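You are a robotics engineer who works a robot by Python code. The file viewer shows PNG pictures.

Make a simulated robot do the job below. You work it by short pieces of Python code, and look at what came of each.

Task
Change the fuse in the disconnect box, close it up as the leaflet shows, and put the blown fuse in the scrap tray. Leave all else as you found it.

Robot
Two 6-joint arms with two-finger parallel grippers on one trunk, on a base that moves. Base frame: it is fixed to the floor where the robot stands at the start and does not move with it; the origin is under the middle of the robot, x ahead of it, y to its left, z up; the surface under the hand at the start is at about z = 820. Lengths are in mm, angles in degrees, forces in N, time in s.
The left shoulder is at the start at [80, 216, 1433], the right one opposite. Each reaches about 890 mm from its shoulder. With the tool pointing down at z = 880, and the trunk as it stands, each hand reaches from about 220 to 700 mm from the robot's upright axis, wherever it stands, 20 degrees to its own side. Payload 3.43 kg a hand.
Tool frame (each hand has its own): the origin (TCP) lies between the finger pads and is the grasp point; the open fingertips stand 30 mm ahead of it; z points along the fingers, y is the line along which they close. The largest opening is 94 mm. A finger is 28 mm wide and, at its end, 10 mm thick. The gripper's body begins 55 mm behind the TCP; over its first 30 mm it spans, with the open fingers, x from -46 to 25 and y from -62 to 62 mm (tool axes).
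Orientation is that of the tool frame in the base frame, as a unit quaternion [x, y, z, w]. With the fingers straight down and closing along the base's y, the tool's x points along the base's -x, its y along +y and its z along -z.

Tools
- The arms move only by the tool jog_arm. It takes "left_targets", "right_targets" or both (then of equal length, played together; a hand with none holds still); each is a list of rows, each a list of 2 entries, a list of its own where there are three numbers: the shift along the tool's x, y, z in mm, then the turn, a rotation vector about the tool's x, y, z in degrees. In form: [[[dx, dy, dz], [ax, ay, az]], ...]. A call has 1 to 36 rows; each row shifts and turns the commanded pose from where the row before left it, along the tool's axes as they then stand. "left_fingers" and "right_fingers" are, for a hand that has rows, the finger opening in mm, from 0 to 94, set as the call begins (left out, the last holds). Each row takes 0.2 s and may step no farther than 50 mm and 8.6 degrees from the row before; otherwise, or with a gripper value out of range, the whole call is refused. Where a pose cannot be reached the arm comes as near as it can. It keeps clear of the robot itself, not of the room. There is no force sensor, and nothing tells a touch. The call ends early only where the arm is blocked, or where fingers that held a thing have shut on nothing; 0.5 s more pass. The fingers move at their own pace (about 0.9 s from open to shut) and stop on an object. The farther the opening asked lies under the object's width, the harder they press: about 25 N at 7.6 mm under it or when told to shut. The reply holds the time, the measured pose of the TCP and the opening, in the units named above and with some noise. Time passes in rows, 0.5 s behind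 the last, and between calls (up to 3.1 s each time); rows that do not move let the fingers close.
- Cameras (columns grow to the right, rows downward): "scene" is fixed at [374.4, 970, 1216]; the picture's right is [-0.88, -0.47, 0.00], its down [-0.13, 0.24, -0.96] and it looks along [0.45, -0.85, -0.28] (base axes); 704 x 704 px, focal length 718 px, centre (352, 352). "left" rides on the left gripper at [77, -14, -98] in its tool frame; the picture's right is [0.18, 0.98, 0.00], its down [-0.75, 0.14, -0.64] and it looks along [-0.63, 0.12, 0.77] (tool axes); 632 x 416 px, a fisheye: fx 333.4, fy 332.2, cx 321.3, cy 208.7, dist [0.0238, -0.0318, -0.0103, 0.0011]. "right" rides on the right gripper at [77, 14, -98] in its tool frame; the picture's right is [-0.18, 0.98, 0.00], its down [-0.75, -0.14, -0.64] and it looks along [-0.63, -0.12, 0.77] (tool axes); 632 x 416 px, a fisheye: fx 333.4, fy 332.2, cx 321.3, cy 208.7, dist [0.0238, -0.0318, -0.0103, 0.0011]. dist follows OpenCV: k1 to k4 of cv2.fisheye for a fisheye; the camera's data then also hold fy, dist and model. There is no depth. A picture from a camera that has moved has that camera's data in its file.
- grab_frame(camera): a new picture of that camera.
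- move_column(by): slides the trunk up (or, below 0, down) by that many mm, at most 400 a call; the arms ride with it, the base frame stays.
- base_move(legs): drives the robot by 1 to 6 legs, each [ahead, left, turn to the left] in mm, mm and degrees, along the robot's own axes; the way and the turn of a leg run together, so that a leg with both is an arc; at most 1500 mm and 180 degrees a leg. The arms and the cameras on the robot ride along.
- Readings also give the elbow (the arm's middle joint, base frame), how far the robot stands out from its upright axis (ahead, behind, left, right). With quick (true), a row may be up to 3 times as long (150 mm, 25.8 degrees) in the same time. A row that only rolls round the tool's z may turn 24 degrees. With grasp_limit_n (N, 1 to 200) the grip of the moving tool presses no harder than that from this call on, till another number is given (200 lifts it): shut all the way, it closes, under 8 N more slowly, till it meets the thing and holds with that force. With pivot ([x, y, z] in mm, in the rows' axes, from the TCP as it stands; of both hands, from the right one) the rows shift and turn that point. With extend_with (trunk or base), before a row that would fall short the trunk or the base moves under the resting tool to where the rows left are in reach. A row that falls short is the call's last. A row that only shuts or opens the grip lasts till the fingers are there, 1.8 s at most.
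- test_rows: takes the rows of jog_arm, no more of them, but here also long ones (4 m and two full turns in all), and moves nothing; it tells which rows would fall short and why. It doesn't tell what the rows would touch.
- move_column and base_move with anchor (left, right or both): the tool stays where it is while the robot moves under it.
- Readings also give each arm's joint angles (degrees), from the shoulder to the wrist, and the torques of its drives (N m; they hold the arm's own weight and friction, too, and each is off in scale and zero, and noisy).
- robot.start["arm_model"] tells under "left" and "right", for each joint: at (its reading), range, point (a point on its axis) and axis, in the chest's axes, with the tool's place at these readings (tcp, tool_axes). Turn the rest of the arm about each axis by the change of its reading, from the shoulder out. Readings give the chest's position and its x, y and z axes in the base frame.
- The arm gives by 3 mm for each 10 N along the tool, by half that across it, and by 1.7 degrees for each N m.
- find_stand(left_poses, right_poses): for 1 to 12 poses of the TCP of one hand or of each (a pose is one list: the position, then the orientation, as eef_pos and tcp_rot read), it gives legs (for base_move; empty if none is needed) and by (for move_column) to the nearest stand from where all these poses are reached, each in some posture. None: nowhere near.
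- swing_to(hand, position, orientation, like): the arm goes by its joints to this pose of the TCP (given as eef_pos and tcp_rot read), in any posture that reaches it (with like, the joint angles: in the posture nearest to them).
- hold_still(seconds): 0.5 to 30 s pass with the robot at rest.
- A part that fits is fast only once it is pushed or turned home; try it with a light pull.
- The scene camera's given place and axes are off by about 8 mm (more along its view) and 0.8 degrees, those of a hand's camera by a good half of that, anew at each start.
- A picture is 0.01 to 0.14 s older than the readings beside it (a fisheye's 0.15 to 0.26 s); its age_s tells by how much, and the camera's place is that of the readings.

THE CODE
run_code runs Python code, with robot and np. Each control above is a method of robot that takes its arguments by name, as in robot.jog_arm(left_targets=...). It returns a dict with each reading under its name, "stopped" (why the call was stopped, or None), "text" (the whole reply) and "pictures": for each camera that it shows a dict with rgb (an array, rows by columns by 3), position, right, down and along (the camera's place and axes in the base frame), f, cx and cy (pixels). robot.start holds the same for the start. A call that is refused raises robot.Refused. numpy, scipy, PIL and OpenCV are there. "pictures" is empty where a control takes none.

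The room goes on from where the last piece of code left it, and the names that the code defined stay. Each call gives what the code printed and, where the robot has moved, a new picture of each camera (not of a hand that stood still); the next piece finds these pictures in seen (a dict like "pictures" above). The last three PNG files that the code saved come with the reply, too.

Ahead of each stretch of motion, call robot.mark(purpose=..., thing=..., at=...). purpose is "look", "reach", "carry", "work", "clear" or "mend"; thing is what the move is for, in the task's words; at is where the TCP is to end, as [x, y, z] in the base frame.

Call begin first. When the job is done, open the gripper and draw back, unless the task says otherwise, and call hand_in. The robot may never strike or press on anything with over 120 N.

Request:
begin()

```text
The code runs in /workdir/runs/start0.
clock: 0.0
left_eef_pos: [468.7, 374.1, 979.1]
left_tcp_rot: [0.001, 1.0, 0.001, -0.001]
left_opening: 93.9
left_joint angles: [22.2, 12.6, 0.0, 101.6, 0.0, -114.2, -22.2]
left_joint torques: [-0.29, 11.27, -1.27, 5.96, 0.04, 0.07, -0.05]
left_elbow: [185.9, 260.0, 1088.3]
right_eef_pos: [608.2, -59.6, 978.2]
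right_tcp_rot: [0.0, 1.0, 0.0, 0.0]
right_opening: 94.0
right_joint angles: [-16.6, 33.7, 0.0, 68.6, 0.0, -102.4, 16.6]
right_joint torques: [-1.45, 20.63, 2.13, 8.98, -0.07, 0.11, 0.15]
right_elbow: [299.0, -148.2, 1150.0]
trunk travel left (down, up): [-765.0, 75.0]
robot x, y, heading: [0.3, -1.5, 0.1]
stands out: [655.0, 332.0, 436.0, 304.0]
chest position: [0.9, 0.4, 1433.4]
chest axes: [[1.0, 0.0, -0.0003], [0.0, 1.0, -0.0001], [0.0003, 0.0001, 1.0]]
at 0 s; pictures: scene, right, left
```

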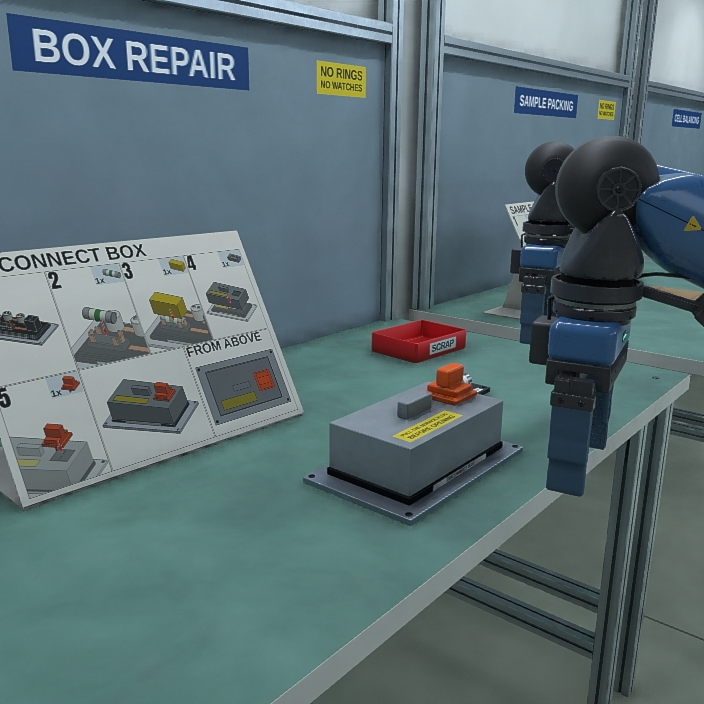

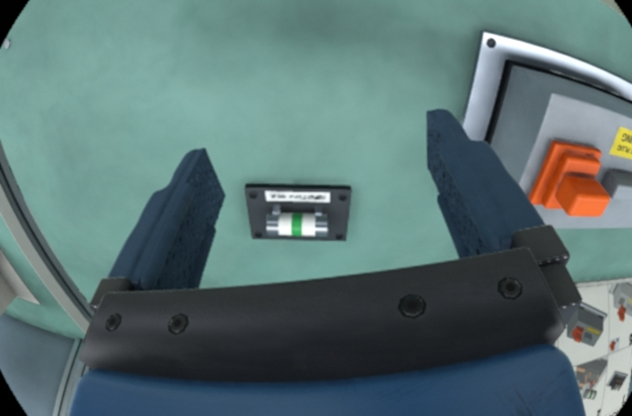

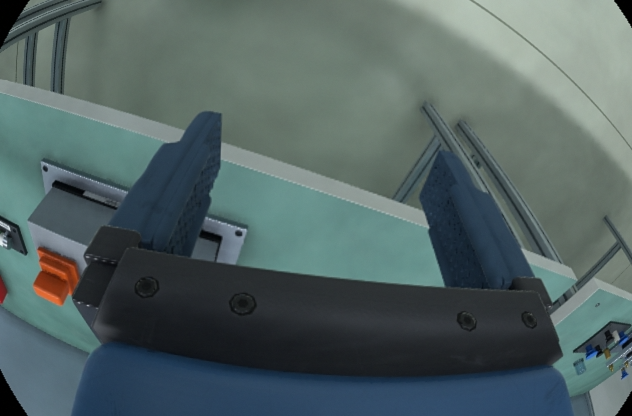

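```python
from PIL import Image
import cv2
s=robot.start
print(s.keys())
P=s['pictures']
for k,v in P.items():
    print(k,{a:(b if a!='rgb' else b.shape) for a,b in v.items()})
print(s['arm_model'])
def crop(rgb,box,scale,name):
    im=Image.fromarray(rgb).crop(box); im=im.resize((int(im.width*scale),int(im.height*scale)),Image.LANCZOS); im.save(name)
crop(P['scene']['rgb'],(0,220,320,520),4,'a.png')
crop(P['scene']['rgb'],(290,300,540,540),5,'b.png')
crop(P['right']['rgb'],(0,0,632,416),2,'c.png')
```

```text
dict_keys(['stopped', 'text', 'clock', 'left_eef_pos', 'left_tcp_rot', 'left_opening', 'left_joint angles', 'left_joint torques', 'left_elbow', 'right_eef_pos', 'right_tcp_rot', 'right_opening', 'right_joint angles', 'right_joint torques', 'right_elbow', 'trunk travel left (down, up)', 'robot x, y, heading', 'stands out', 'chest position', 'chest axes', 'pictures', 'arm_model'])
scene {'position': array([ 374.4,  970. , 1216. ]), 'right': array([-0.8814, -0.4724,  0.    ]), 'down': array([-0.1299,  0.2424, -0.9614]), 'along': array([ 0.4542, -0.8474, -0.275 ]), 'f': 717.6, 'cx': 352.0, 'cy': 352.0, 'age_s': 0.042, 'rgb': (704, 704, 3)}
right {'position': array([ 532.1,  -44.8, 1076.9]), 'right': array([1.844e-01, 9.829e-01, 3.000e-04]), 'down': array([ 0.7532, -0.1415,  0.6423]), 'along': array([ 0.6314, -0.1182, -0.7664]), 'f': 333.4, 'cx': 321.3, 'cy': 208.7, 'fy': 332.2, 'dist': array([ 0.0238, -0.0318, -0.0103,  0.0011]), 'model': 'fisheye', 'age_s': 0.189, 'rgb': (416, 632, 3)}
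left {'position': array([ 393.3,  360.9, 1076.3]), 'right': array([-0.1838,  0.983 ,  0.0015]), 'down': array([0.7533, 0.1399, 0.6426]), 'along': array([ 0.6315,  0.1193, -0.7661]), 'f': 333.4, 'cx': 321.3, 'cy': 208.7, 'fy': 332.2, 'dist': array([ 0.0238, -0.0318, -0.0103,  0.0011]), 'model': 'fisheye', 'age_s': 0.188, 'rgb': (416, 632, 3)}
{'left': {'at': [22.18, 12.61, 0.0, 101.63, 0.0, -114.24, -22.18], 'range': [[-107.0, 107.0], [-66.0, 124.0], [0.0, 0.0], [2.0, 147.0], [-164.0, 164.0], [-115.0, 115.0], [-172.0, 172.0]], 'point': [[79.6, 215.5, 102.1], [79.6, 215.5, 0.2], [101.6, 224.5, -105.9], [186.5, 259.1, -345.3], [286.3, 299.8, -337.3], [468.6, 374.1, -248.6], [468.6, 374.1, -318.6]], 'axis': [[-0.0003, -0.0001, 1.0], [0.3776, -0.926, 0.0], [0.0, 0.0, 0.0], [0.3776, -0.926, 0.0], [-0.8442, -0.3442, -0.4109], [0.3776, -0.926, 0.0], [-0.0003, -0.0001, 1.0]], 'slides': [False, False, False, False, False, False, False], 'tcp': [468.7, 374.2, -453.6], 'tool_axes': [[-1.0, 0.0, -0.0003], [0.0, 1.0, 0.0001], [0.0003, 0.0001, -1.0]]}, 'right': {'at': [-16.58, 33.73, 0.0, 68.64, 0.0, -102.37, 16.58], 'range': [[-107.0, 107.0], [-66.0, 124.0], [0.0, 0.0], [2.0, 147.0], [-164.0, 164.0], [-115.0, 115.0], [-172.0, 172.0]], 'point': [[79.6, -215.7, 102.1], [79.6, -215.7, 0.2], [137.5, -198.5, -90.2], [302.1, -149.5, -280.6], [404.8, -118.9, -294.9], [607.0, -58.7, -248.6], [607.0, -58.7, -318.6]], 'axis': [[0.0003, 0.0001, -1.0], [0.2853, -0.9584, 0.0], [0.0, 0.0, 0.0], [0.2853, -0.9584, 0.0], [0.9361, 0.2787, 0.2145], [0.2853, -0.9584, 0.0001], [0.0003, 0.0, -1.0]], 'slides': [False, False, False, False, False, False, False], 'tcp': [607.1, -58.7, -453.6], 'tool_axes': [[-1.0, 0.0, -0.0003], [0.0, 1.0, 0.0], [0.0003, 0.0, -1.0]]}}
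at 0 s; pictures: a.png, b.png, c.png
```

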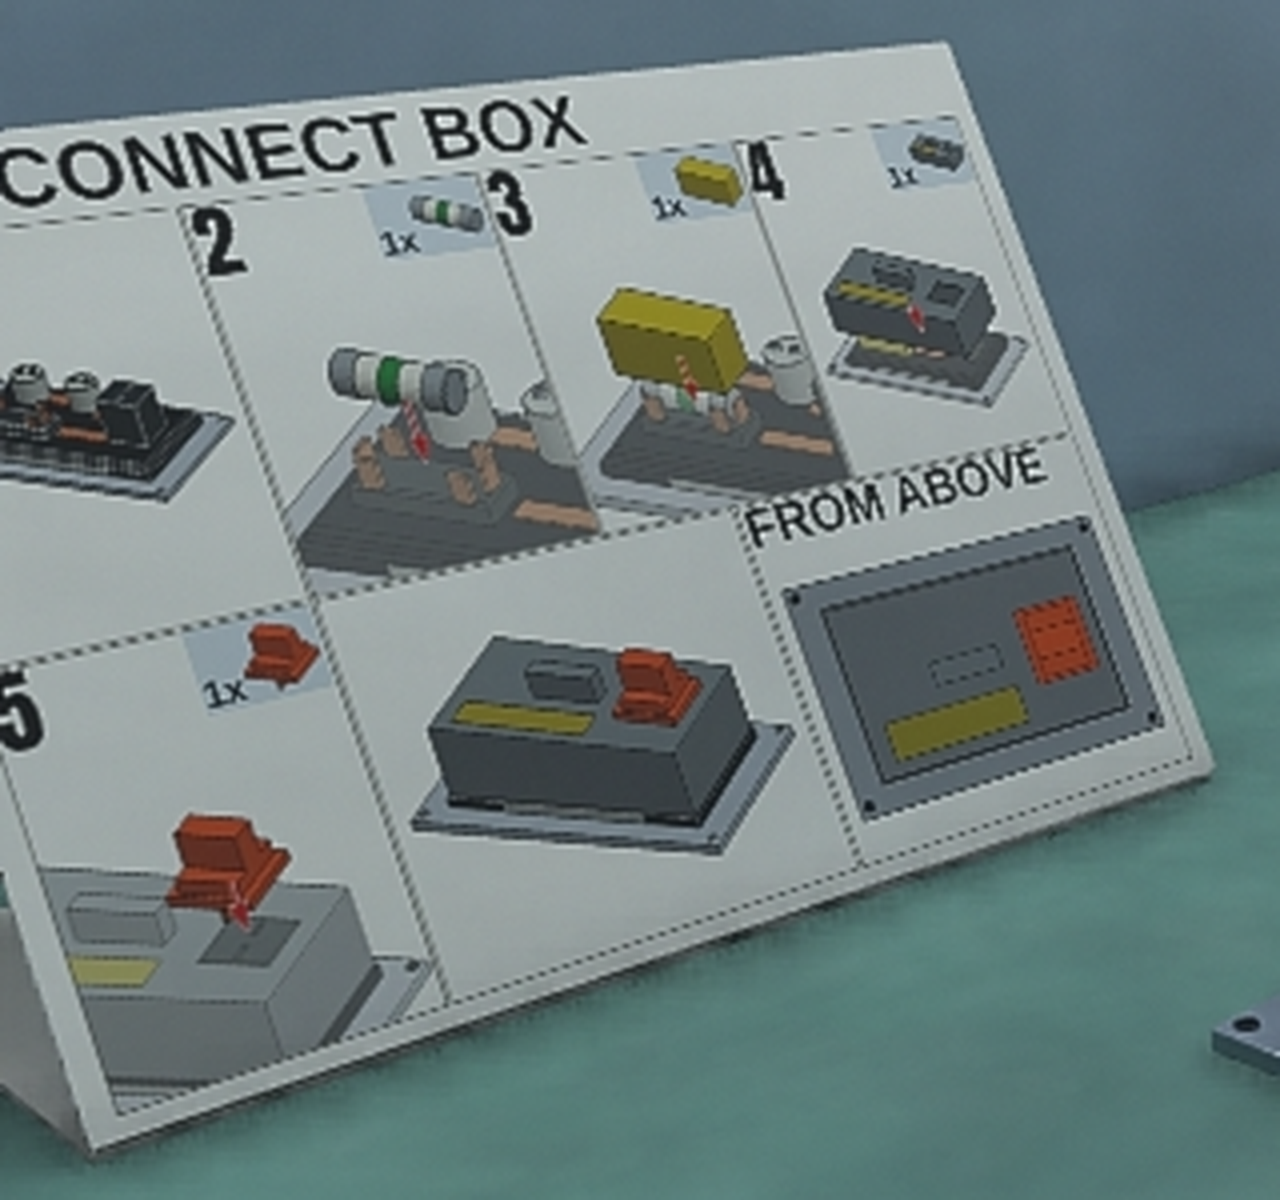

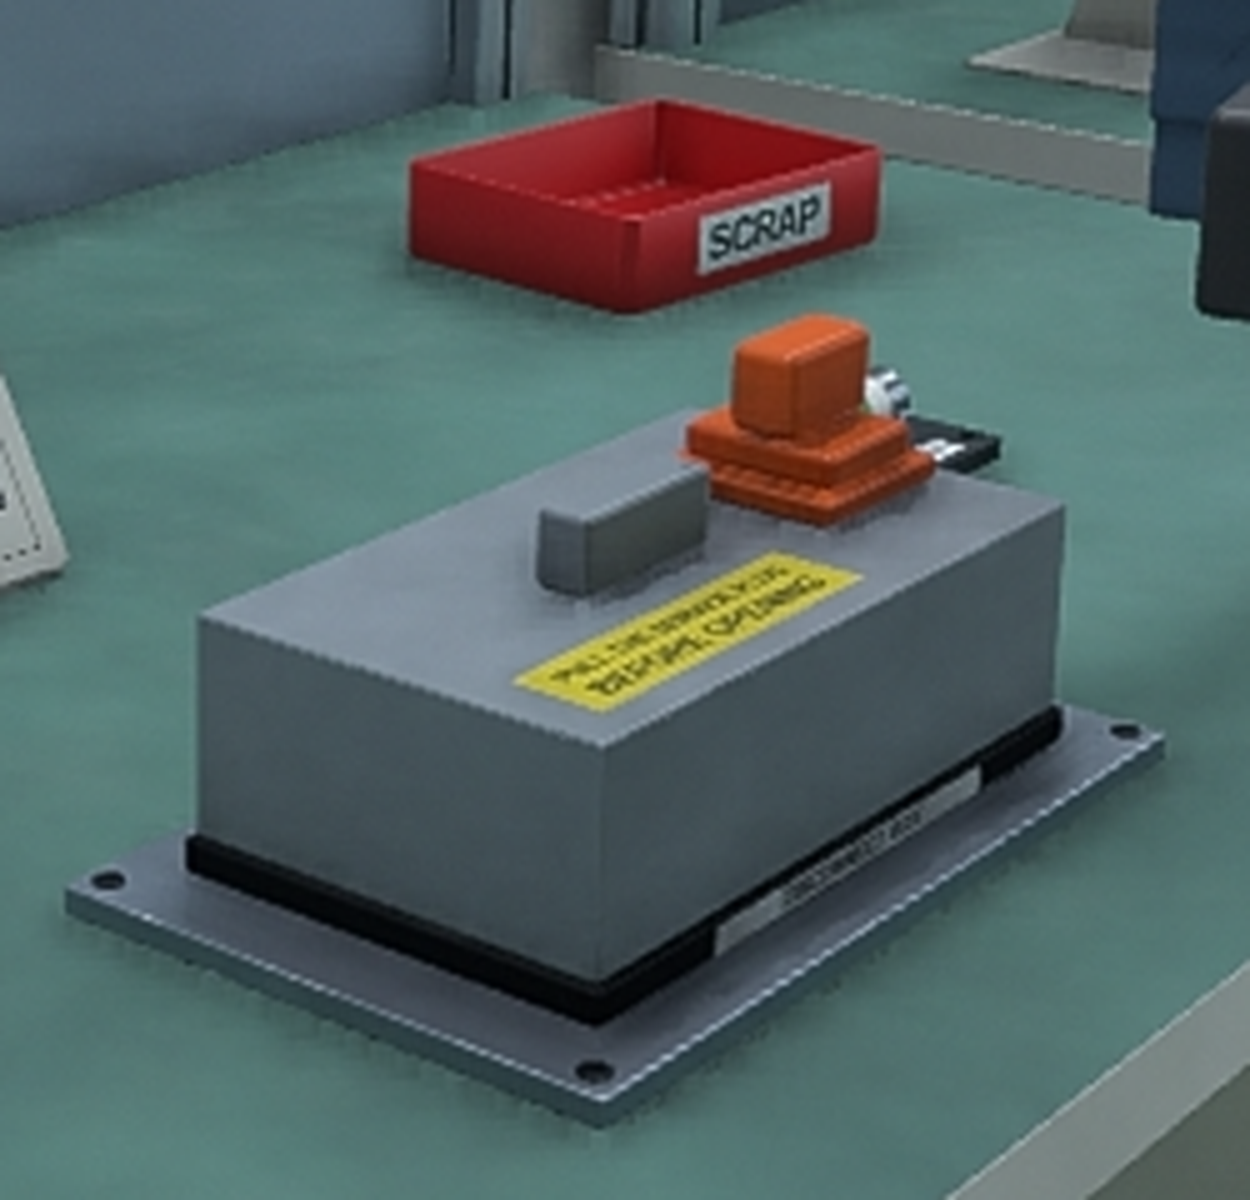

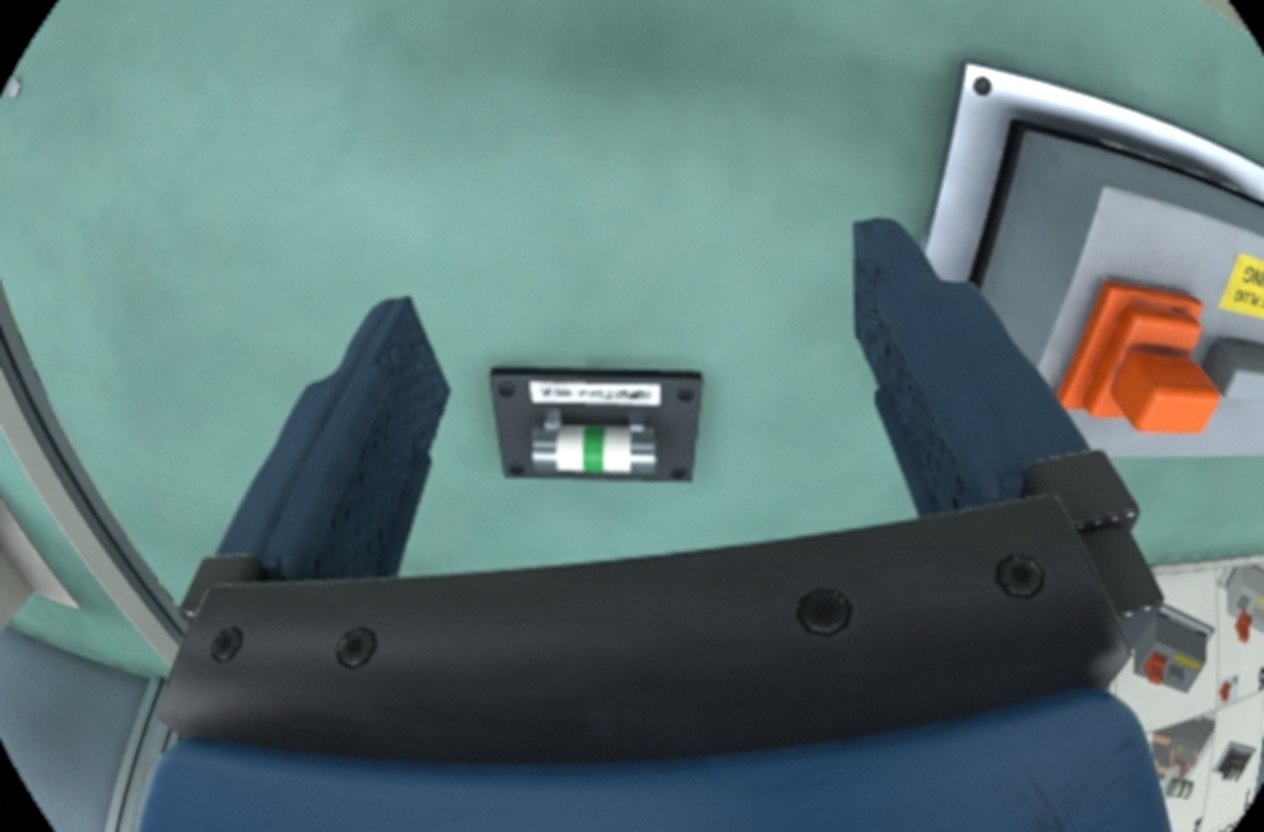

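```python
from scipy.spatial.transform import Rotation as R
from scipy.optimize import least_squares
def ray(c,u,v):
    if c.get('model')=='fisheye':
        K=np.array([[c['f'],0,c['cx']],[0,c['fy'],c['cy']],[0,0,1.]])
        xd=(u-c['cx'])/c['f']; yd=(v-c['cy'])/c['fy']; td=np.hypot(xd,yd); t=td; k=c['dist']
        for i in range(30):
            f=t*(1+k[0]*t**2+k[1]*t**4+k[2]*t**6+k[3]*t**8)-td
            df=1+3*k[0]*t**2+5*k[1]*t**4+7*k[2]*t**6+9*k[3]*t**8
            t-=f/df
        sc=np.sin(t)/max(td,1e-9)
        d=np.array([xd*sc,yd*sc,np.cos(t)])
    else:
        d=np.array([(u-c['cx'])/c['f'],(v-c['cy'])/c['f'],1.])
    w=d[0]*np.array(c['right'])+d[1]*np.array(c['down'])+d[2]*np.array(c['along'])
    return np.array(c['position'],float),w/np.linalg.norm(w)
def proj(c,p):
    p=np.atleast_2d(np.array(p,float))-c['position']
    x=p@c['right'];y=p@c['down'];z=p@c['along']
    if c.get('model')=='fisheye':
        r=np.hypot(x,y);t=np.arctan2(r,z);k=c['dist']
        td=t*(1+k[0]*t**2+k[1]*t**4+k[2]*t**6+k[3]*t**8)
        o=np.c_[c['cx']+c['f']*td*x/np.maximum(r,1e-9),c['cy']+c['fy']*td*y/np.maximum(r,1e-9)]
    else:
        o=np.c_[c['cx']+c['f']*x/z,c['cy']+c['f']*y/z]
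    return o
def onz(c,u,v,z):
    o,d=ray(c,u,v); return o+d*(z-o[2])/d[2]
def tri(obs):
    A=np.zeros((3,3));b=np.zeros(3);rs=[ray(*o) for o in obs]
    for o,d in rs:
        M=np.eye(3)-np.outer(d,d);A+=M;b+=M@o
    p=np.linalg.solve(A,b)
    return p,[float(np.linalg.norm(np.cross(p-o,d))) for o,d in rs]
def avg(cam,n=6):
    fs=[robot.grab_frame(camera=cam)['pictures'][cam] for i in range(n)]
    c=dict(fs[-1]); c['rgb']=np.clip(np.mean([f['rgb'].astype(float) for f in fs],0)+.5,0,255).astype(np.uint8)
    for k in ['position','right','down','along']: c[k]=np.mean([f[k] for f in fs],0)
    return c
from PIL import ImageDraw
def view(c,box,scale,name,grid=10,pts=None,lines=None,gamma=1.0):
    rgb=c['rgb']
    if gamma!=1: rgb=(255*(rgb/255.)**gamma).astype(np.uint8)
    im=Image.fromarray(rgb).crop(box); im=im.resize((int(im.width*scale),int(im.height*scale)),Image.BICUBIC)
    d=ImageDraw.Draw(im)
    T=lambda u,v:((u+.5-box[0])*scale,(v+.5-box[1])*scale)
    if grid:
        for u in range((box[0]//grid+1)*grid,box[2],grid):
            x,_=T(u,0); d.line([(x,0),(x,8)],fill=(255,255,0)); d.text((x+2,8),str(u),fill=(255,255,0))
            for v in range((box[1]//grid+1)*grid,box[3],grid):
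                x,y=T(u,v); d.point([(x,y),(x+1,y),(x,y+1),(x-1,y),(x,y-1)],fill=(255,255,0))
        for v in range((box[1]//grid+1)*grid,box[3],grid):
            _,y=T(0,v); d.line([(0,y),(8,y)],fill=(255,255,0)); d.text((10,y-5),str(v),fill=(255,255,0))
    if pts is not None:
        for u,v in proj(c,pts):
            x,y=T(u,v); d.ellipse([x-3,y-3,x+3,y+3],outline=(255,0,255))
    if lines is not None:
        for a,b in lines:
            uv=proj(c,np.linspace(a,b,12)); d.line([T(*q) for q in uv],fill=(255,0,255),width=1)
    im.save(name)
r=robot.grab_frame(camera='scene'); print(r['text'])
S0=avg('scene');R0=avg('right');L0=avg('left')
view(S0,(295,345,535,535),6,'a.png')
view(R0,(440,15,632,245),6,'b.png')
view(L0,(0,140,270,330),5,'c.png')
```

```text
taken
at 0 s; pictures: a.png, b.png, c.png
```

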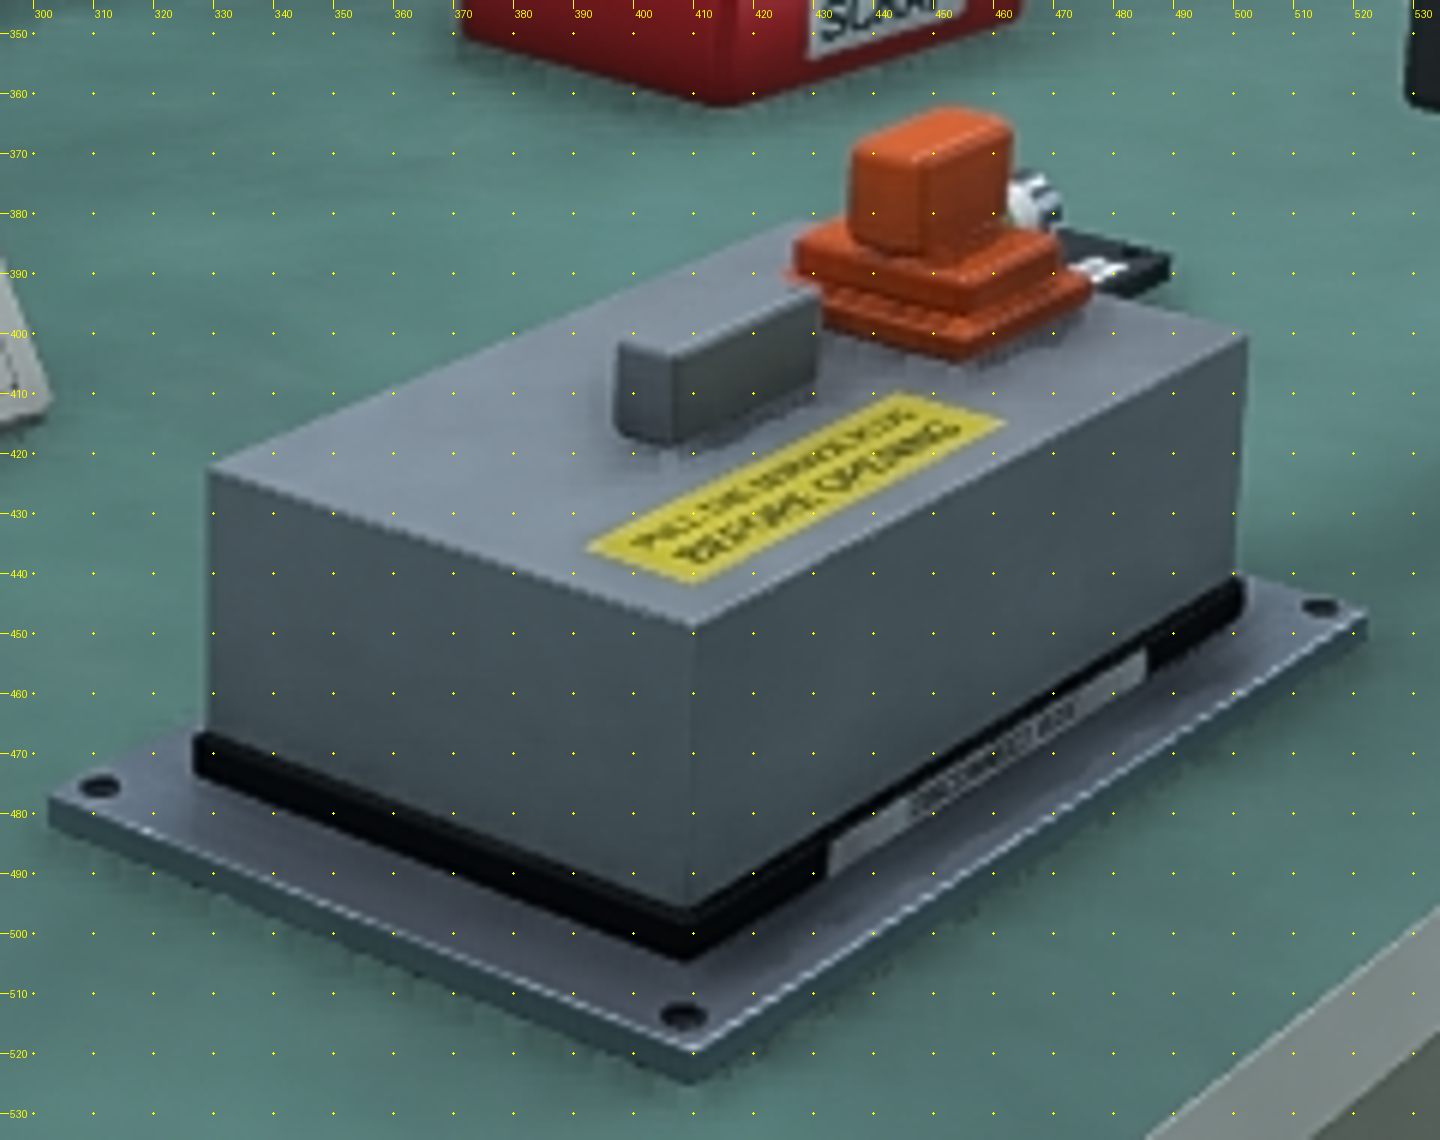

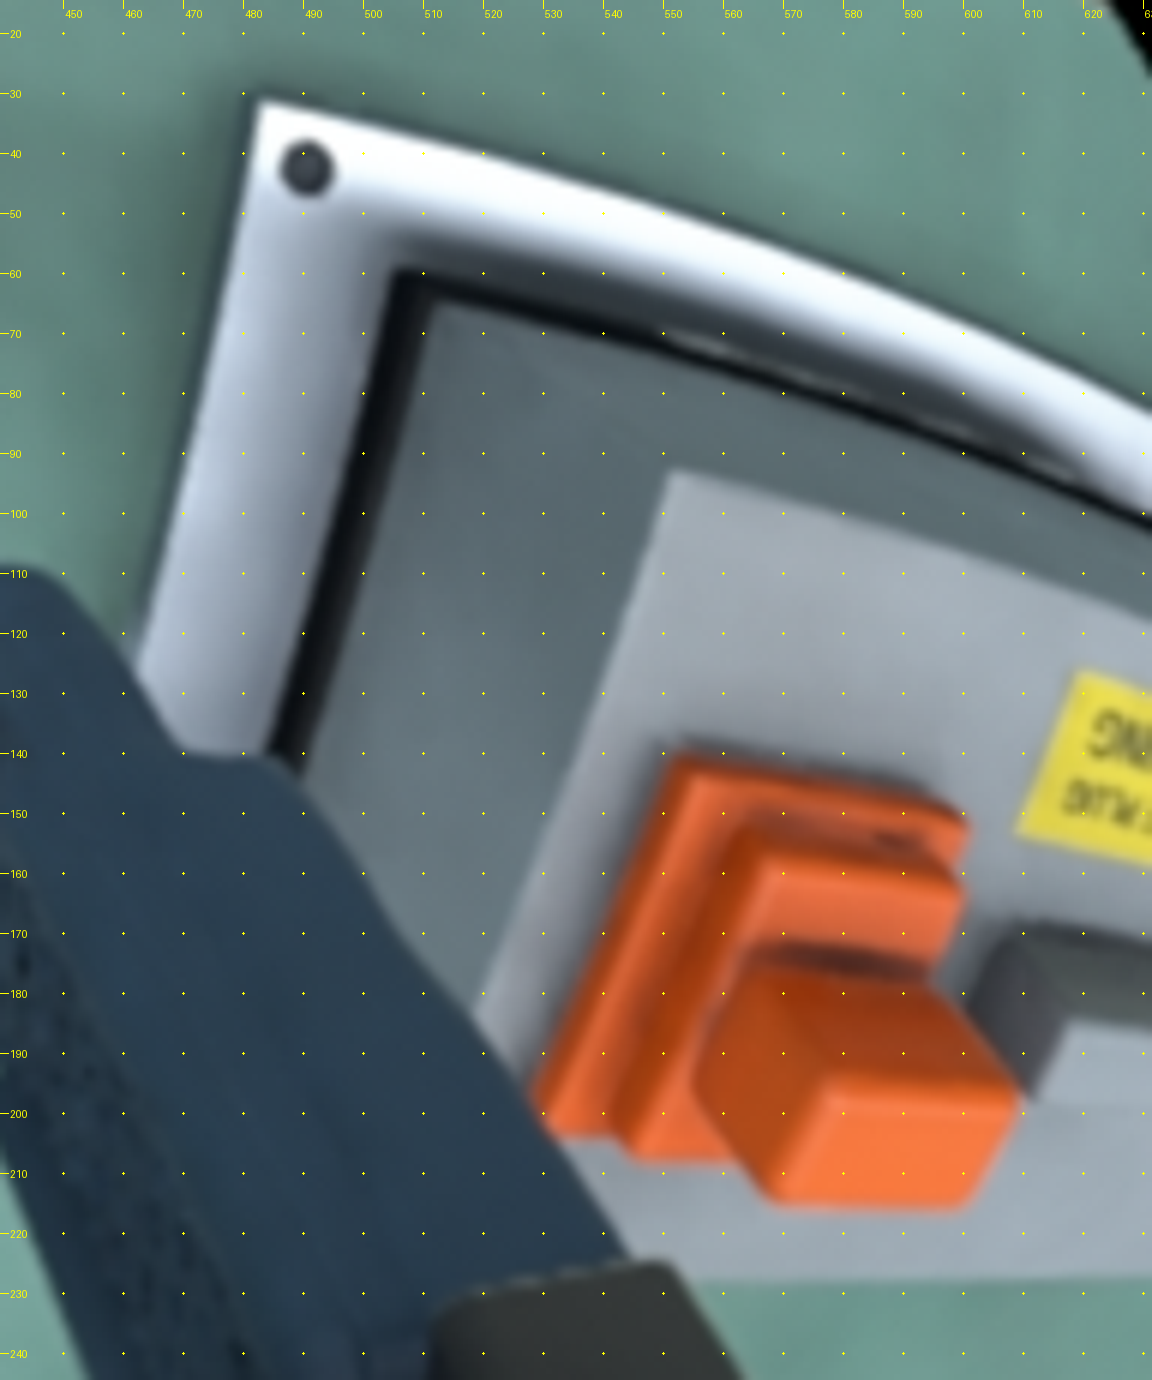

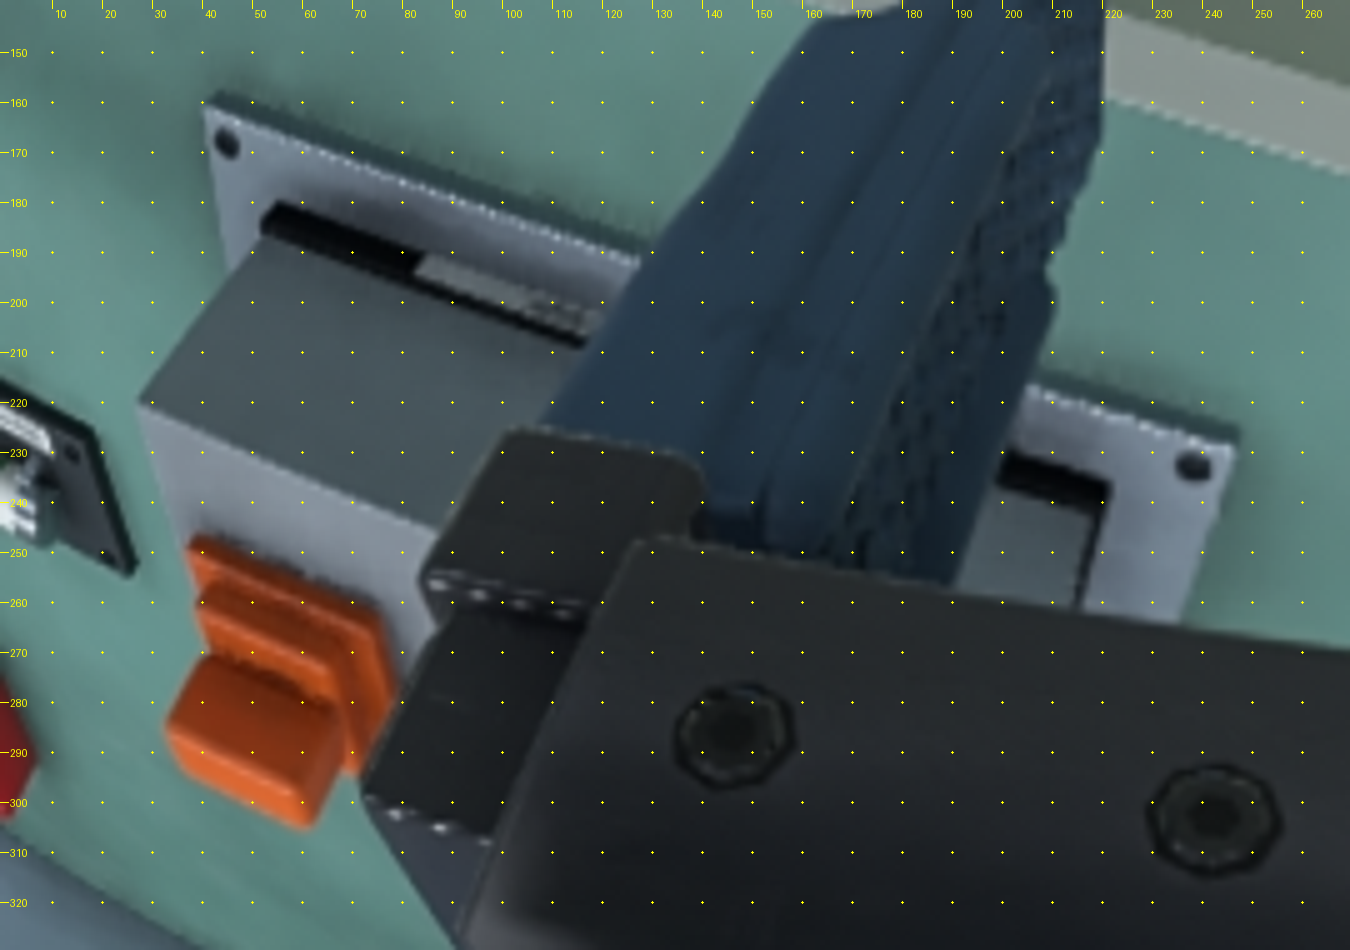

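```python
np.set_printoptions(precision=1,suppress=True)
print('screw NR',tri([(S0,514.5,445.5),(R0,490.7,42.5),(L0,45,168.2)]),tri([(R0,490.7,42.5),(L0,45,168.2)]))
print('screw NL',tri([(S0,408.4,513.8),(L0,238.2,232.8)]))
print('lid NR',tri([(S0,502.5,400.5),(R0,551.3,92.7),(L0,27.3,219.5)]),tri([(R0,551.3,92.7),(L0,27.3,219.5)]))
print('label',tri([(S0,462,415),(R0,619,125.7)]),tri([(S0,444.5,409.5),(R0,608.5,153.3)]))
for z in (820,825):
  print(z,[onz(S0,*q,z) for q in [(514.5,445.5),(408.4,513.8),(311,475.5)]],onz(R0,490.7,42.5,z),onz(L0,45,168.2,z),onz(L0,238.2,232.8,z))
for z in (885,890):
  print(z,[onz(S0,*q,z) for q in [(502.5,400.5),(410,448.5),(329,422.5),(427,381)]])
print('tray',[onz(S0,*q,820) for q in [(372,351),(414.5,362.5),(465.5,348)]])
print('leaflet',[onz(S0,*q,820) for q in [(303,414),(24,509)]])
print('table edge',[onz(S0,*q,820) for q in [(272,703),(546,490),(688,376)]])
print('back',[onz(S0,*q,820) for q in [(290,346),(380,321)]])
view(R0,(235,170,365,255),10,'a.png')
view(S0,(355,305,485,375),10,'b.png')
```

```text
screw NR (array([598.4,  79. , 827.9]), [5.656389435604402, 3.836297659010449, 1.8706091277853871]) (array([595.5,  79. , 827.3]), [0.9058077549465262, 0.9058077549464761])
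screw NL (array([651.8, 318.4, 827.4]), [3.036269212622172, 3.0362692126219737])
lid NR (array([615.2,  94.6, 894.5]), [4.660187790232366, 2.8161420937074633, 2.001670665001009]) (array([612.6,  94.6, 894.1]), [0.28962155795995514, 0.28962155796001426])
label (array([643.2, 176.9, 897. ]), [3.3045647404778045, 3.3045647404776606]) (array([668.8, 170.7, 897.6]), [3.1035009958694473, 3.103500995869625])
820 [array([609.5,  57. , 820. ]), array([660.8, 301.7, 820. ]), array([807.9, 269.9, 820. ])] [596.5  82.2 820. ] [602.6  70.6 820. ] [655.  317.9 820. ]
825 [array([606.6,  68.6, 825. ]), array([657.2, 310.2, 825. ]), array([802.5, 278.7, 825. ])] [595.2  79.7 825. ] [598.5  76.3 825. ] [649.9 318.7 825. ]
885 [array([628.1,  64.5, 885. ]), array([673.6, 271.6, 885. ]), array([795.2, 245.7, 885. ]), array([750.7,  34.6, 885. ])]
890 [array([624.3,  78.1, 890. ]), array([669.1, 282.2, 890. ]), array([788.8, 256.6, 890. ]), array([745. ,  48.7, 890. ])]
tray [array([ 996.4, -275.8,  820. ]), array([ 888.9, -242.4,  820. ]), array([ 837.8, -386.2,  820. ])]
leaflet [array([930.9,  91.7, 820. ]), array([1050.5,  498. ,  820. ])]
table edge [array([634.2, 610.7, 820. ]), array([538.8, 170.5, 820. ]), array([ 422.3, -397.2,  820. ])]
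back [array([1162.7, -229.5,  820. ]), array([1096. , -516.4,  820. ])]
at 0 s; pictures: a.png, b.png
```

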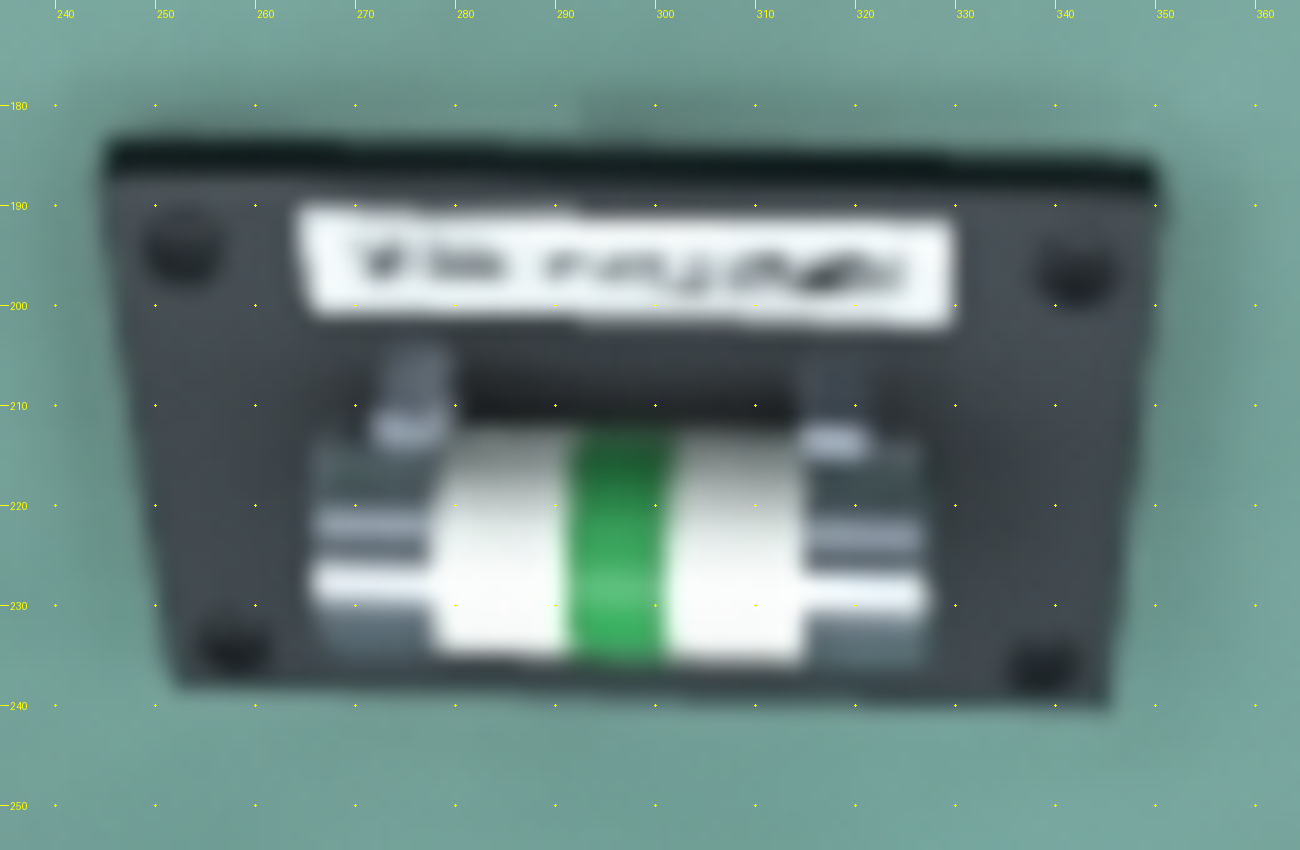

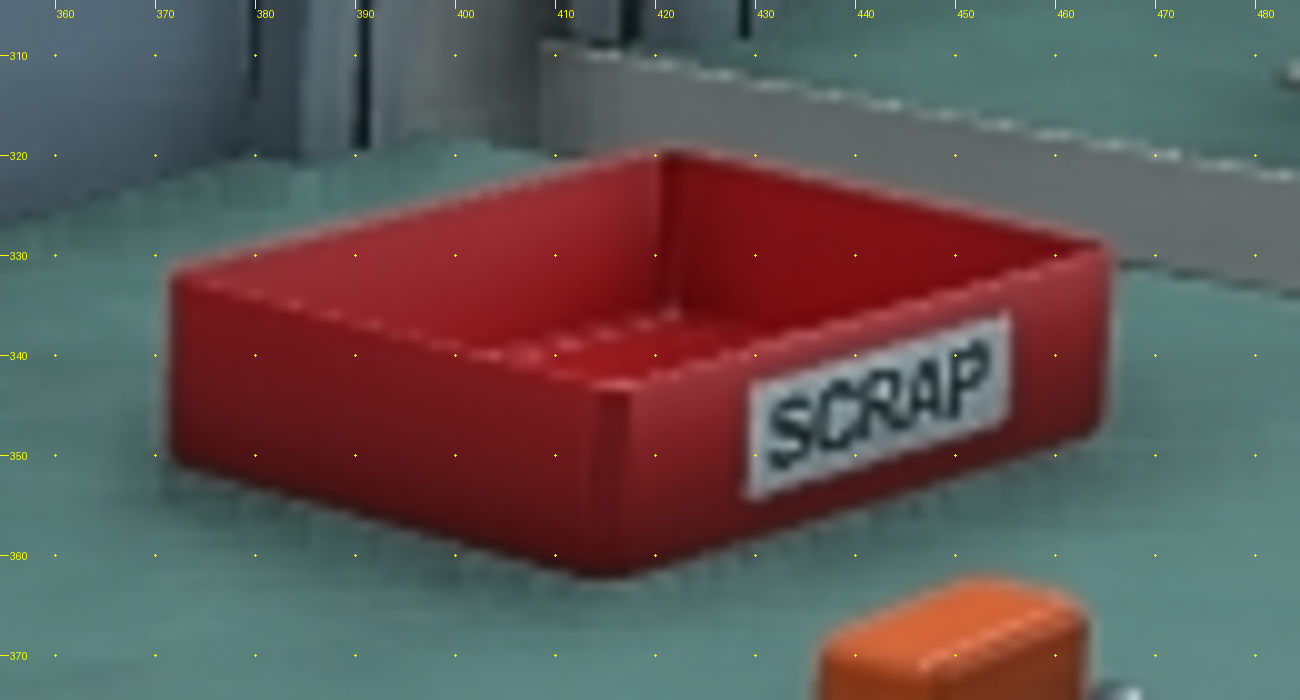

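```python
V={'S0':(S0,'scene'),'R0':(R0,'right'),'L0':(L0,'left')}
OBS=[]  # (view, point, u, v)
def add(view_,**kw):
    for k,(u,v) in kw.items():
        OBS[:]=[o for o in OBS if not(o[0]==view_ and o[1]==k)]
        OBS.append((view_,k,u,v))
add('S0',sNR=(514.5,445.5),sNL=(408.4,513.8),sFL=(311,475.5),lNR=(502.5,400.5),lNL=(410,448.5),lFL=(329,422.5),lFR=(427,381),
    yNR=(462,415),yFR=(444.5,409.5),yNL=(410,442),yFL=(391.5,435.7),hNR=(489.5,387))
add('R0',sNR=(490.7,42.5),lNR=(551.3,92.7),yNR=(619,125.7),yFR=(608.5,153.3),hNR=(244,187.3),hNL=(351,189.3),hFL=(345.5,240.5),hFR=(251.7,238.3),hsNL=(342.2,196.5))
add('L0',sNR=(45,168.2),sNL=(238.2,232.8),lNR=(27.3,219.5),hsNL=(13.8,230.3),hFL=(25.5,255))
add('S0',tFLb=(371.5,350.7),tFLt=(371.5,331.5)); add('L0',tFLb=(7,291),tFLt=(2,303))
CAL={k:np.zeros(6) for k in('scene','left','right')}
def corr(c,x):
    M=np.c_[c['right'],c['down'],c['along']]
    U,_,Vt=np.linalg.svd(M);M=U@Vt
    M2=M@R.from_rotvec(np.radians(x[3:])).as_matrix()
    d=dict(c);d['position']=np.array(c['position'])+M@x[:3];d['right'],d['down'],d['along']=M2.T
    return d
PT={}
def rect(pre,p,th):
    cx,cy,z,a,b=p; D=np.array([np.cos(th),np.sin(th),0]);Lf=np.array([-np.sin(th),np.cos(th),0]);c=np.array([cx,cy,z])
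    return {pre+n:c+sd*a*D+sl*b*Lf for n,sd,sl in(('NR',-1,-1),('NL',-1,1),('FL',1,1),('FR',1,-1))}
def ba0():
    free=['hsNL','tFLb','tFLt']
    def unpack(x):
        cal={k:x[6*i:6*i+6] for i,k in enumerate(CAL)}
        th=np.radians(x[18]);pt={}
        pt.update(rect('s',x[19:24],th));pt.update(rect('l',np.r_[x[19:21],x[24:27]],th));pt.update(rect('y',np.r_[x[27:29],x[24],x[29:31]],th))
        pt.update(rect('h',x[31:36],np.radians(x[36])))
        for i,n in enumerate(free):pt[n]=x[37+3*i:40+3*i]
        return cal,pt
    def f(x):
        cal,pt=unpack(x);cs={k:corr(c,cal[n]) for k,(c,n) in V.items()}
        r=[(proj(cs[v],pt[p])[0]-[a,b])/0.5 for v,p,a,b in OBS]
        r+= [cal['scene']/[5,5,10,.5,.5,.5],cal['left']/[3,3,4,.3,.3,.3],cal['right']/[3,3,4,.3,.3,.3],[(pt['tFLb'][2]-820)/2,(x[21]-827)/3]]
        return np.concatenate(r)
    x0=np.r_[np.zeros(18),-12,697,180,827,75,122,895,62,107,670,220,12,45,735,-100,825,30,50,-12,720,-50,826,990,-270,820,990,-270,860]
    so=least_squares(f,x0);print(so.cost,so.x[18:37]);return unpack(so.x)
cal,PT=ba0();CAL.update(cal)
np.set_printoptions(precision=2,suppress=True)
print(CAL);print(PT)
C={k:corr(c,CAL[n]) for k,(c,n) in V.items()}
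print('tray',[onz(C['S0'],*q,820) for q in [(371.5,350.7),(414.5,363),(465,348)]],[onz(C['S0'],*q,858) for q in [(371.5,331.5),(415.5,343.5),(466,329),(421.5,319)]])
print('leaflet',[onz(C['S0'],*q,820) for q in [(303,414),(24,509)]])
print('table edge',[onz(C['S0'],*q,820) for q in [(272,703),(546,490),(688,376)]])
print('plug top NR',tri([(C['S0'],463,365),(C['R0'],577,195),(C['L0'],32.5,285)]))
print('plug top NL',tri([(C['S0'],448,371.5),(C['R0'],610,197.5),(C['L0'],59,296)]))
print('plug top FL',tri([(C['S0'],436,368.5),(C['R0'],600,216),(C['L0'],61,306)]))
print('plug top FR',tri([(C['S0'],451,361.5),(C['R0'],568,215.5),(C['L0'],36,294.5)]))
print('handle top NR',tri([(C['S0'],431.5,393.5),(C['R0'],617,184.5)]))
```

```text
8.982728816465222 [ -11.9  691.7  181.4  828.    72.6  123.5  895.3   59.4  105.3  663.7
  222.7   13.1   55.6  742.9 -108.3  827.    33.8   49.9  -11.9]
{'scene': array([-1.93,  2.55, -1.9 , -0.03,  0.57, -0.45]), 'left': array([-0.73, -0.48, -3.32,  0.09, -0.08, -0.01]), 'right': array([ 0.49, -0.32,  3.22, -0.1 , -0.14, -0.33])}
{'sNR': array([595.25,  75.48, 827.95]), 'sNL': array([646.02, 317.22, 827.95]), 'sFL': array([788.07, 287.39, 827.95]), 'sFR': array([737.3 ,  45.65, 827.95]), 'lNR': array([611.88,  90.54, 895.34]), 'lNL': array([655.19, 296.74, 895.34]), 'lFL': array([771.44, 272.33, 895.34]), 'lFR': array([728.13,  66.13, 895.34]), 'yNR': array([639.51, 170.9 , 895.34]), 'yNL': array([662.38, 279.78, 895.34]), 'yFL': array([687.93, 274.41, 895.34]), 'yFR': array([665.06, 165.53, 895.34]), 'hNR': array([ 699.56, -150.19,  827.03]), 'hNL': array([720.13, -52.49, 827.03]), 'hFL': array([786.29, -66.42, 827.03]), 'hFR': array([ 765.73, -164.12,  827.03]), 'hsNL': array([725.46, -61.42, 829.07]), 'tFLb': array([ 982.82, -274.13,  820.16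]), 'tFLt': array([ 982.75, -272.6 ,  859.15])}
tray [array([ 982.32, -273.28,  820.  ]), array([ 873.62, -237.4 ,  820.  ]), array([ 825.11, -386.7 ,  820.  ])] [array([ 985.99, -279.19,  858.  ]), array([ 873.65, -238.95,  858.  ]), array([ 827.83, -394.53,  858.  ]), array([ 940.71, -430.77,  858.  ])]
leaflet [array([916.67,  96.24, 820.  ]), array([1033.47,  501.84,  820.  ])]
table edge [array([626.55, 612.75, 820.  ]), array([529.73, 170.6 , 820.  ]), array([ 409.35, -408.91,  820.  ])]
plug top NR (array([666.18,  98.46, 937.18]), [0.3070451194607066, 0.9050980404800422, 1.1966928123896308])
plug top NL (array([673.41, 136.05, 936.68]), [0.5978556282409624, 0.25438737948801454, 0.5956849657299288])
plug top FL (array([690.74, 131.9 , 937.72]), [0.4794066634664026, 0.9188182430647709, 1.110408572248083])
plug top FR (array([683.29,  95.49, 938.46]), [0.5847663737617943, 1.4989183283206562, 1.243692743588296])
handle top NR (array([682.3 , 167.34, 915.24]), [0.012859181465585253, 0.012859181465526698])
at 0 s; pictures: none, as the robot has not moved
```

```python
TH=np.radians(-11.9);BC=np.array([691.7,181.4,0])
D=np.array([np.cos(TH),np.sin(TH),0]);Lf=np.array([-np.sin(TH),np.cos(TH),0]);Z=np.array([0,0,1.])
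def B(d,l,z): return BC+d*D+l*Lf+z*Z
def toB(p): p=np.array(p)-BC; return np.array([p@D,p@Lf,p[2]])
def rotx(xax): return R.from_matrix(np.c_[xax,np.cross(-Z,xax),-Z])
QR=rotx(-Lf);QL=rotx(Lf)
print('handle',[toB(onz(C['S0'],*q,915.3)) for q in [(406.5,404),(397,401.5),(431.5,393.5)]])
print('plug flange',[toB(onz(C['S0'],*q,895.3)) for q in [(455,405),(476.5,394.5),(425,393)]])
ps=lambda p,q:list(map(float,p))+list(map(float,q.as_quat()))
rp=[ps(B(0,11,928),QR),ps(B(0,11,1005),QR),ps(B(-25,55,870),QR),ps([750,-110,862],QR),ps([895,-315,862],QR),ps(B(-50,-330,912),QR),ps(B(-50,-330,1005),QR)]
lp=[ps(B(0,-67,943),QL),ps(B(0,-67,1005),QL),ps(B(0,270,1005),QL)]
print(robot.find_stand(left_poses=lp,right_poses=rp)['text'])
fs=[robot.grab_frame(camera='left') for i in range(4)]
print(fs[0].keys());print([f['pictures']['left']['position'] for f in fs])
```

```text
handle [array([ -5.04,  36.74, 915.3 ]), array([  8.85,  37.18, 915.3 ]), array([ -6.42, -15.53, 915.3 ])]
plug flange [array([-22.93, -46.55, 895.3 ]), array([ -22.99, -100.75,  895.3 ]), array([ 32.57, -59.95, 895.3 ])]
legs: None
by: None
dict_keys(['stopped', 'text', 'taken', 'pictures'])
[array([ 393.3,  360.9, 1076.3]), array([ 393.3,  360.9, 1076.3]), array([ 393.3,  360.9, 1076.3]), array([ 393.3,  360.9, 1076.3])]
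at 0 s; pictures: scene
```

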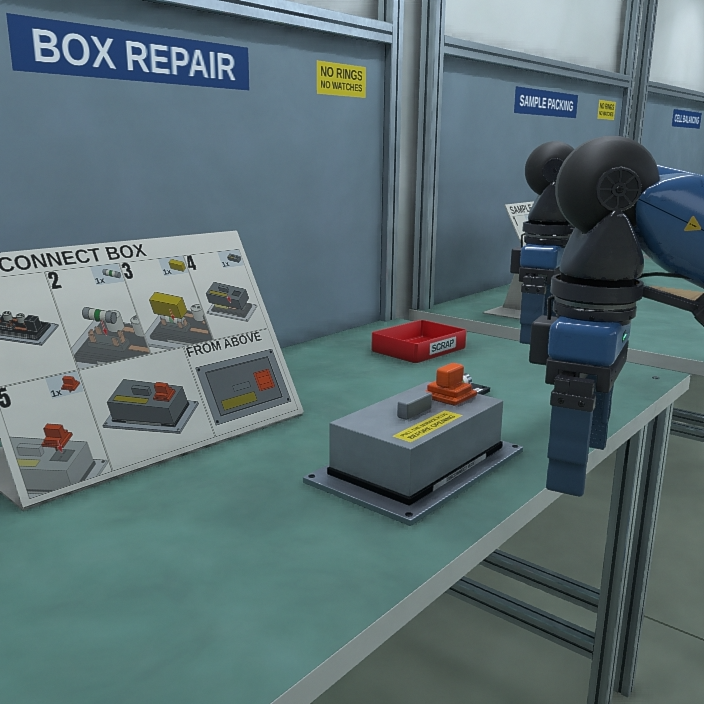

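```python
def fs_(l=None,r=None):
    kw={}
    if l: kw['left_poses']=l
    if r: kw['right_poses']=r
    return robot.find_stand(**kw)['text'].replace('\n',' ')
print('all r',fs_(None,rp))
print('no tray',fs_(lp,rp[:4]+rp[5:]))
print('no tray r',fs_(None,rp[:4]+rp[5:]))
print('tray',fs_(None,[rp[4]]))
print('tray+fuse',fs_(None,[rp[4],rp[2]]))
print('left',fs_(lp))
for t in (15,25,35):
    dirn=np.array([545,-189,0.]);dirn/=np.linalg.norm(dirn)
    Qt=R.from_rotvec(np.cross(dirn,Z)*np.radians(t))*QR
    print(t,Qt.apply([0,0,1]),fs_(lp,rp[:4]+rp[5:]+[ps([895,-315,870],Qt)]))
```

```text
all r legs: None by: None
no tray legs: None by: None
no tray r legs: None by: None
tray legs: [[375.0, 75.0, 0.0]] by: -100.0
tray+fuse legs: [[300.0, 0.0, 0.0], [0.0, 0.0, 15.0]] by: -100.0
left legs: [[150.0, 75.0, 0.0]] by: 0.0
15 [ 0.24 -0.08 -0.97] legs: None by: None
25 [ 0.4  -0.14 -0.91] legs: None by: None
35 [ 0.54 -0.19 -0.82] legs: None by: None
at 0 s; pictures: scene
```

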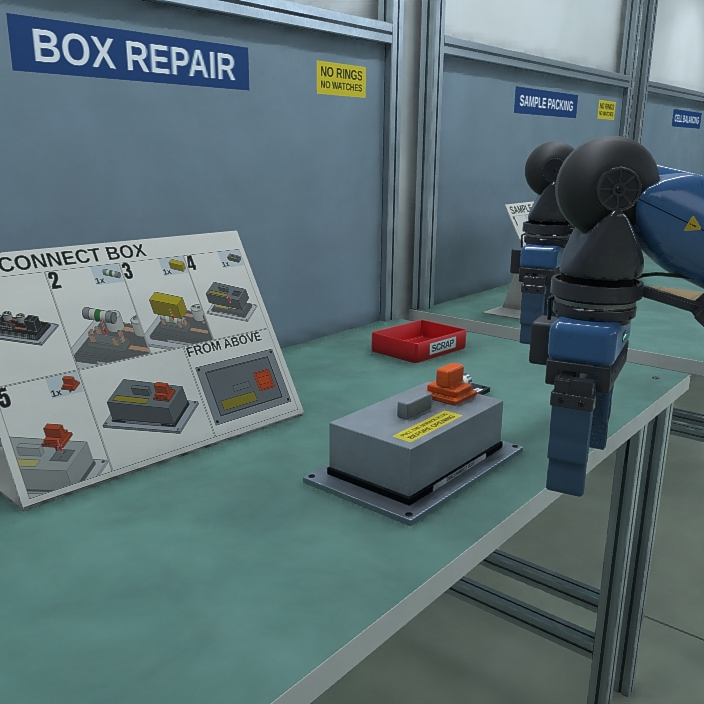

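```python
def sh(ps_,dz): return [[p[0],p[1],p[2]+dz]+p[3:] for p in ps_]
for dz in (-45,-65):
  print(dz,'all',fs_(sh(lp,dz),sh(rp,dz)))
  print('no tray',fs_(sh(lp,dz),sh(rp[:4]+rp[5:],dz)))
  for t in (15,25):
    Qt=R.from_rotvec(np.cross(dirn,Z)*np.radians(t))*QR
    print(t,fs_(sh(lp,dz),sh(rp[:4]+rp[5:]+[ps([895,-315,870],Qt)],dz)))
```

```text
-45 all legs: [[300.0, 0.0, 0.0], [0.0, 0.0, 15.0]] by: 0.0
no tray legs: [[300.0, 150.0, 0.0]] by: 0.0
15 legs: [[300.0, 0.0, 0.0], [0.0, 0.0, 15.0]] by: 0.0
25 legs: [[300.0, 150.0, 0.0]] by: 0.0
-65 all legs: None by: None
no tray legs: [[300.0, 150.0, 0.0]] by: 0.0
15 legs: None by: None
25 legs: [[300.0, 75.0, 0.0]] by: 0.0
at 0 s; pictures: scene
```

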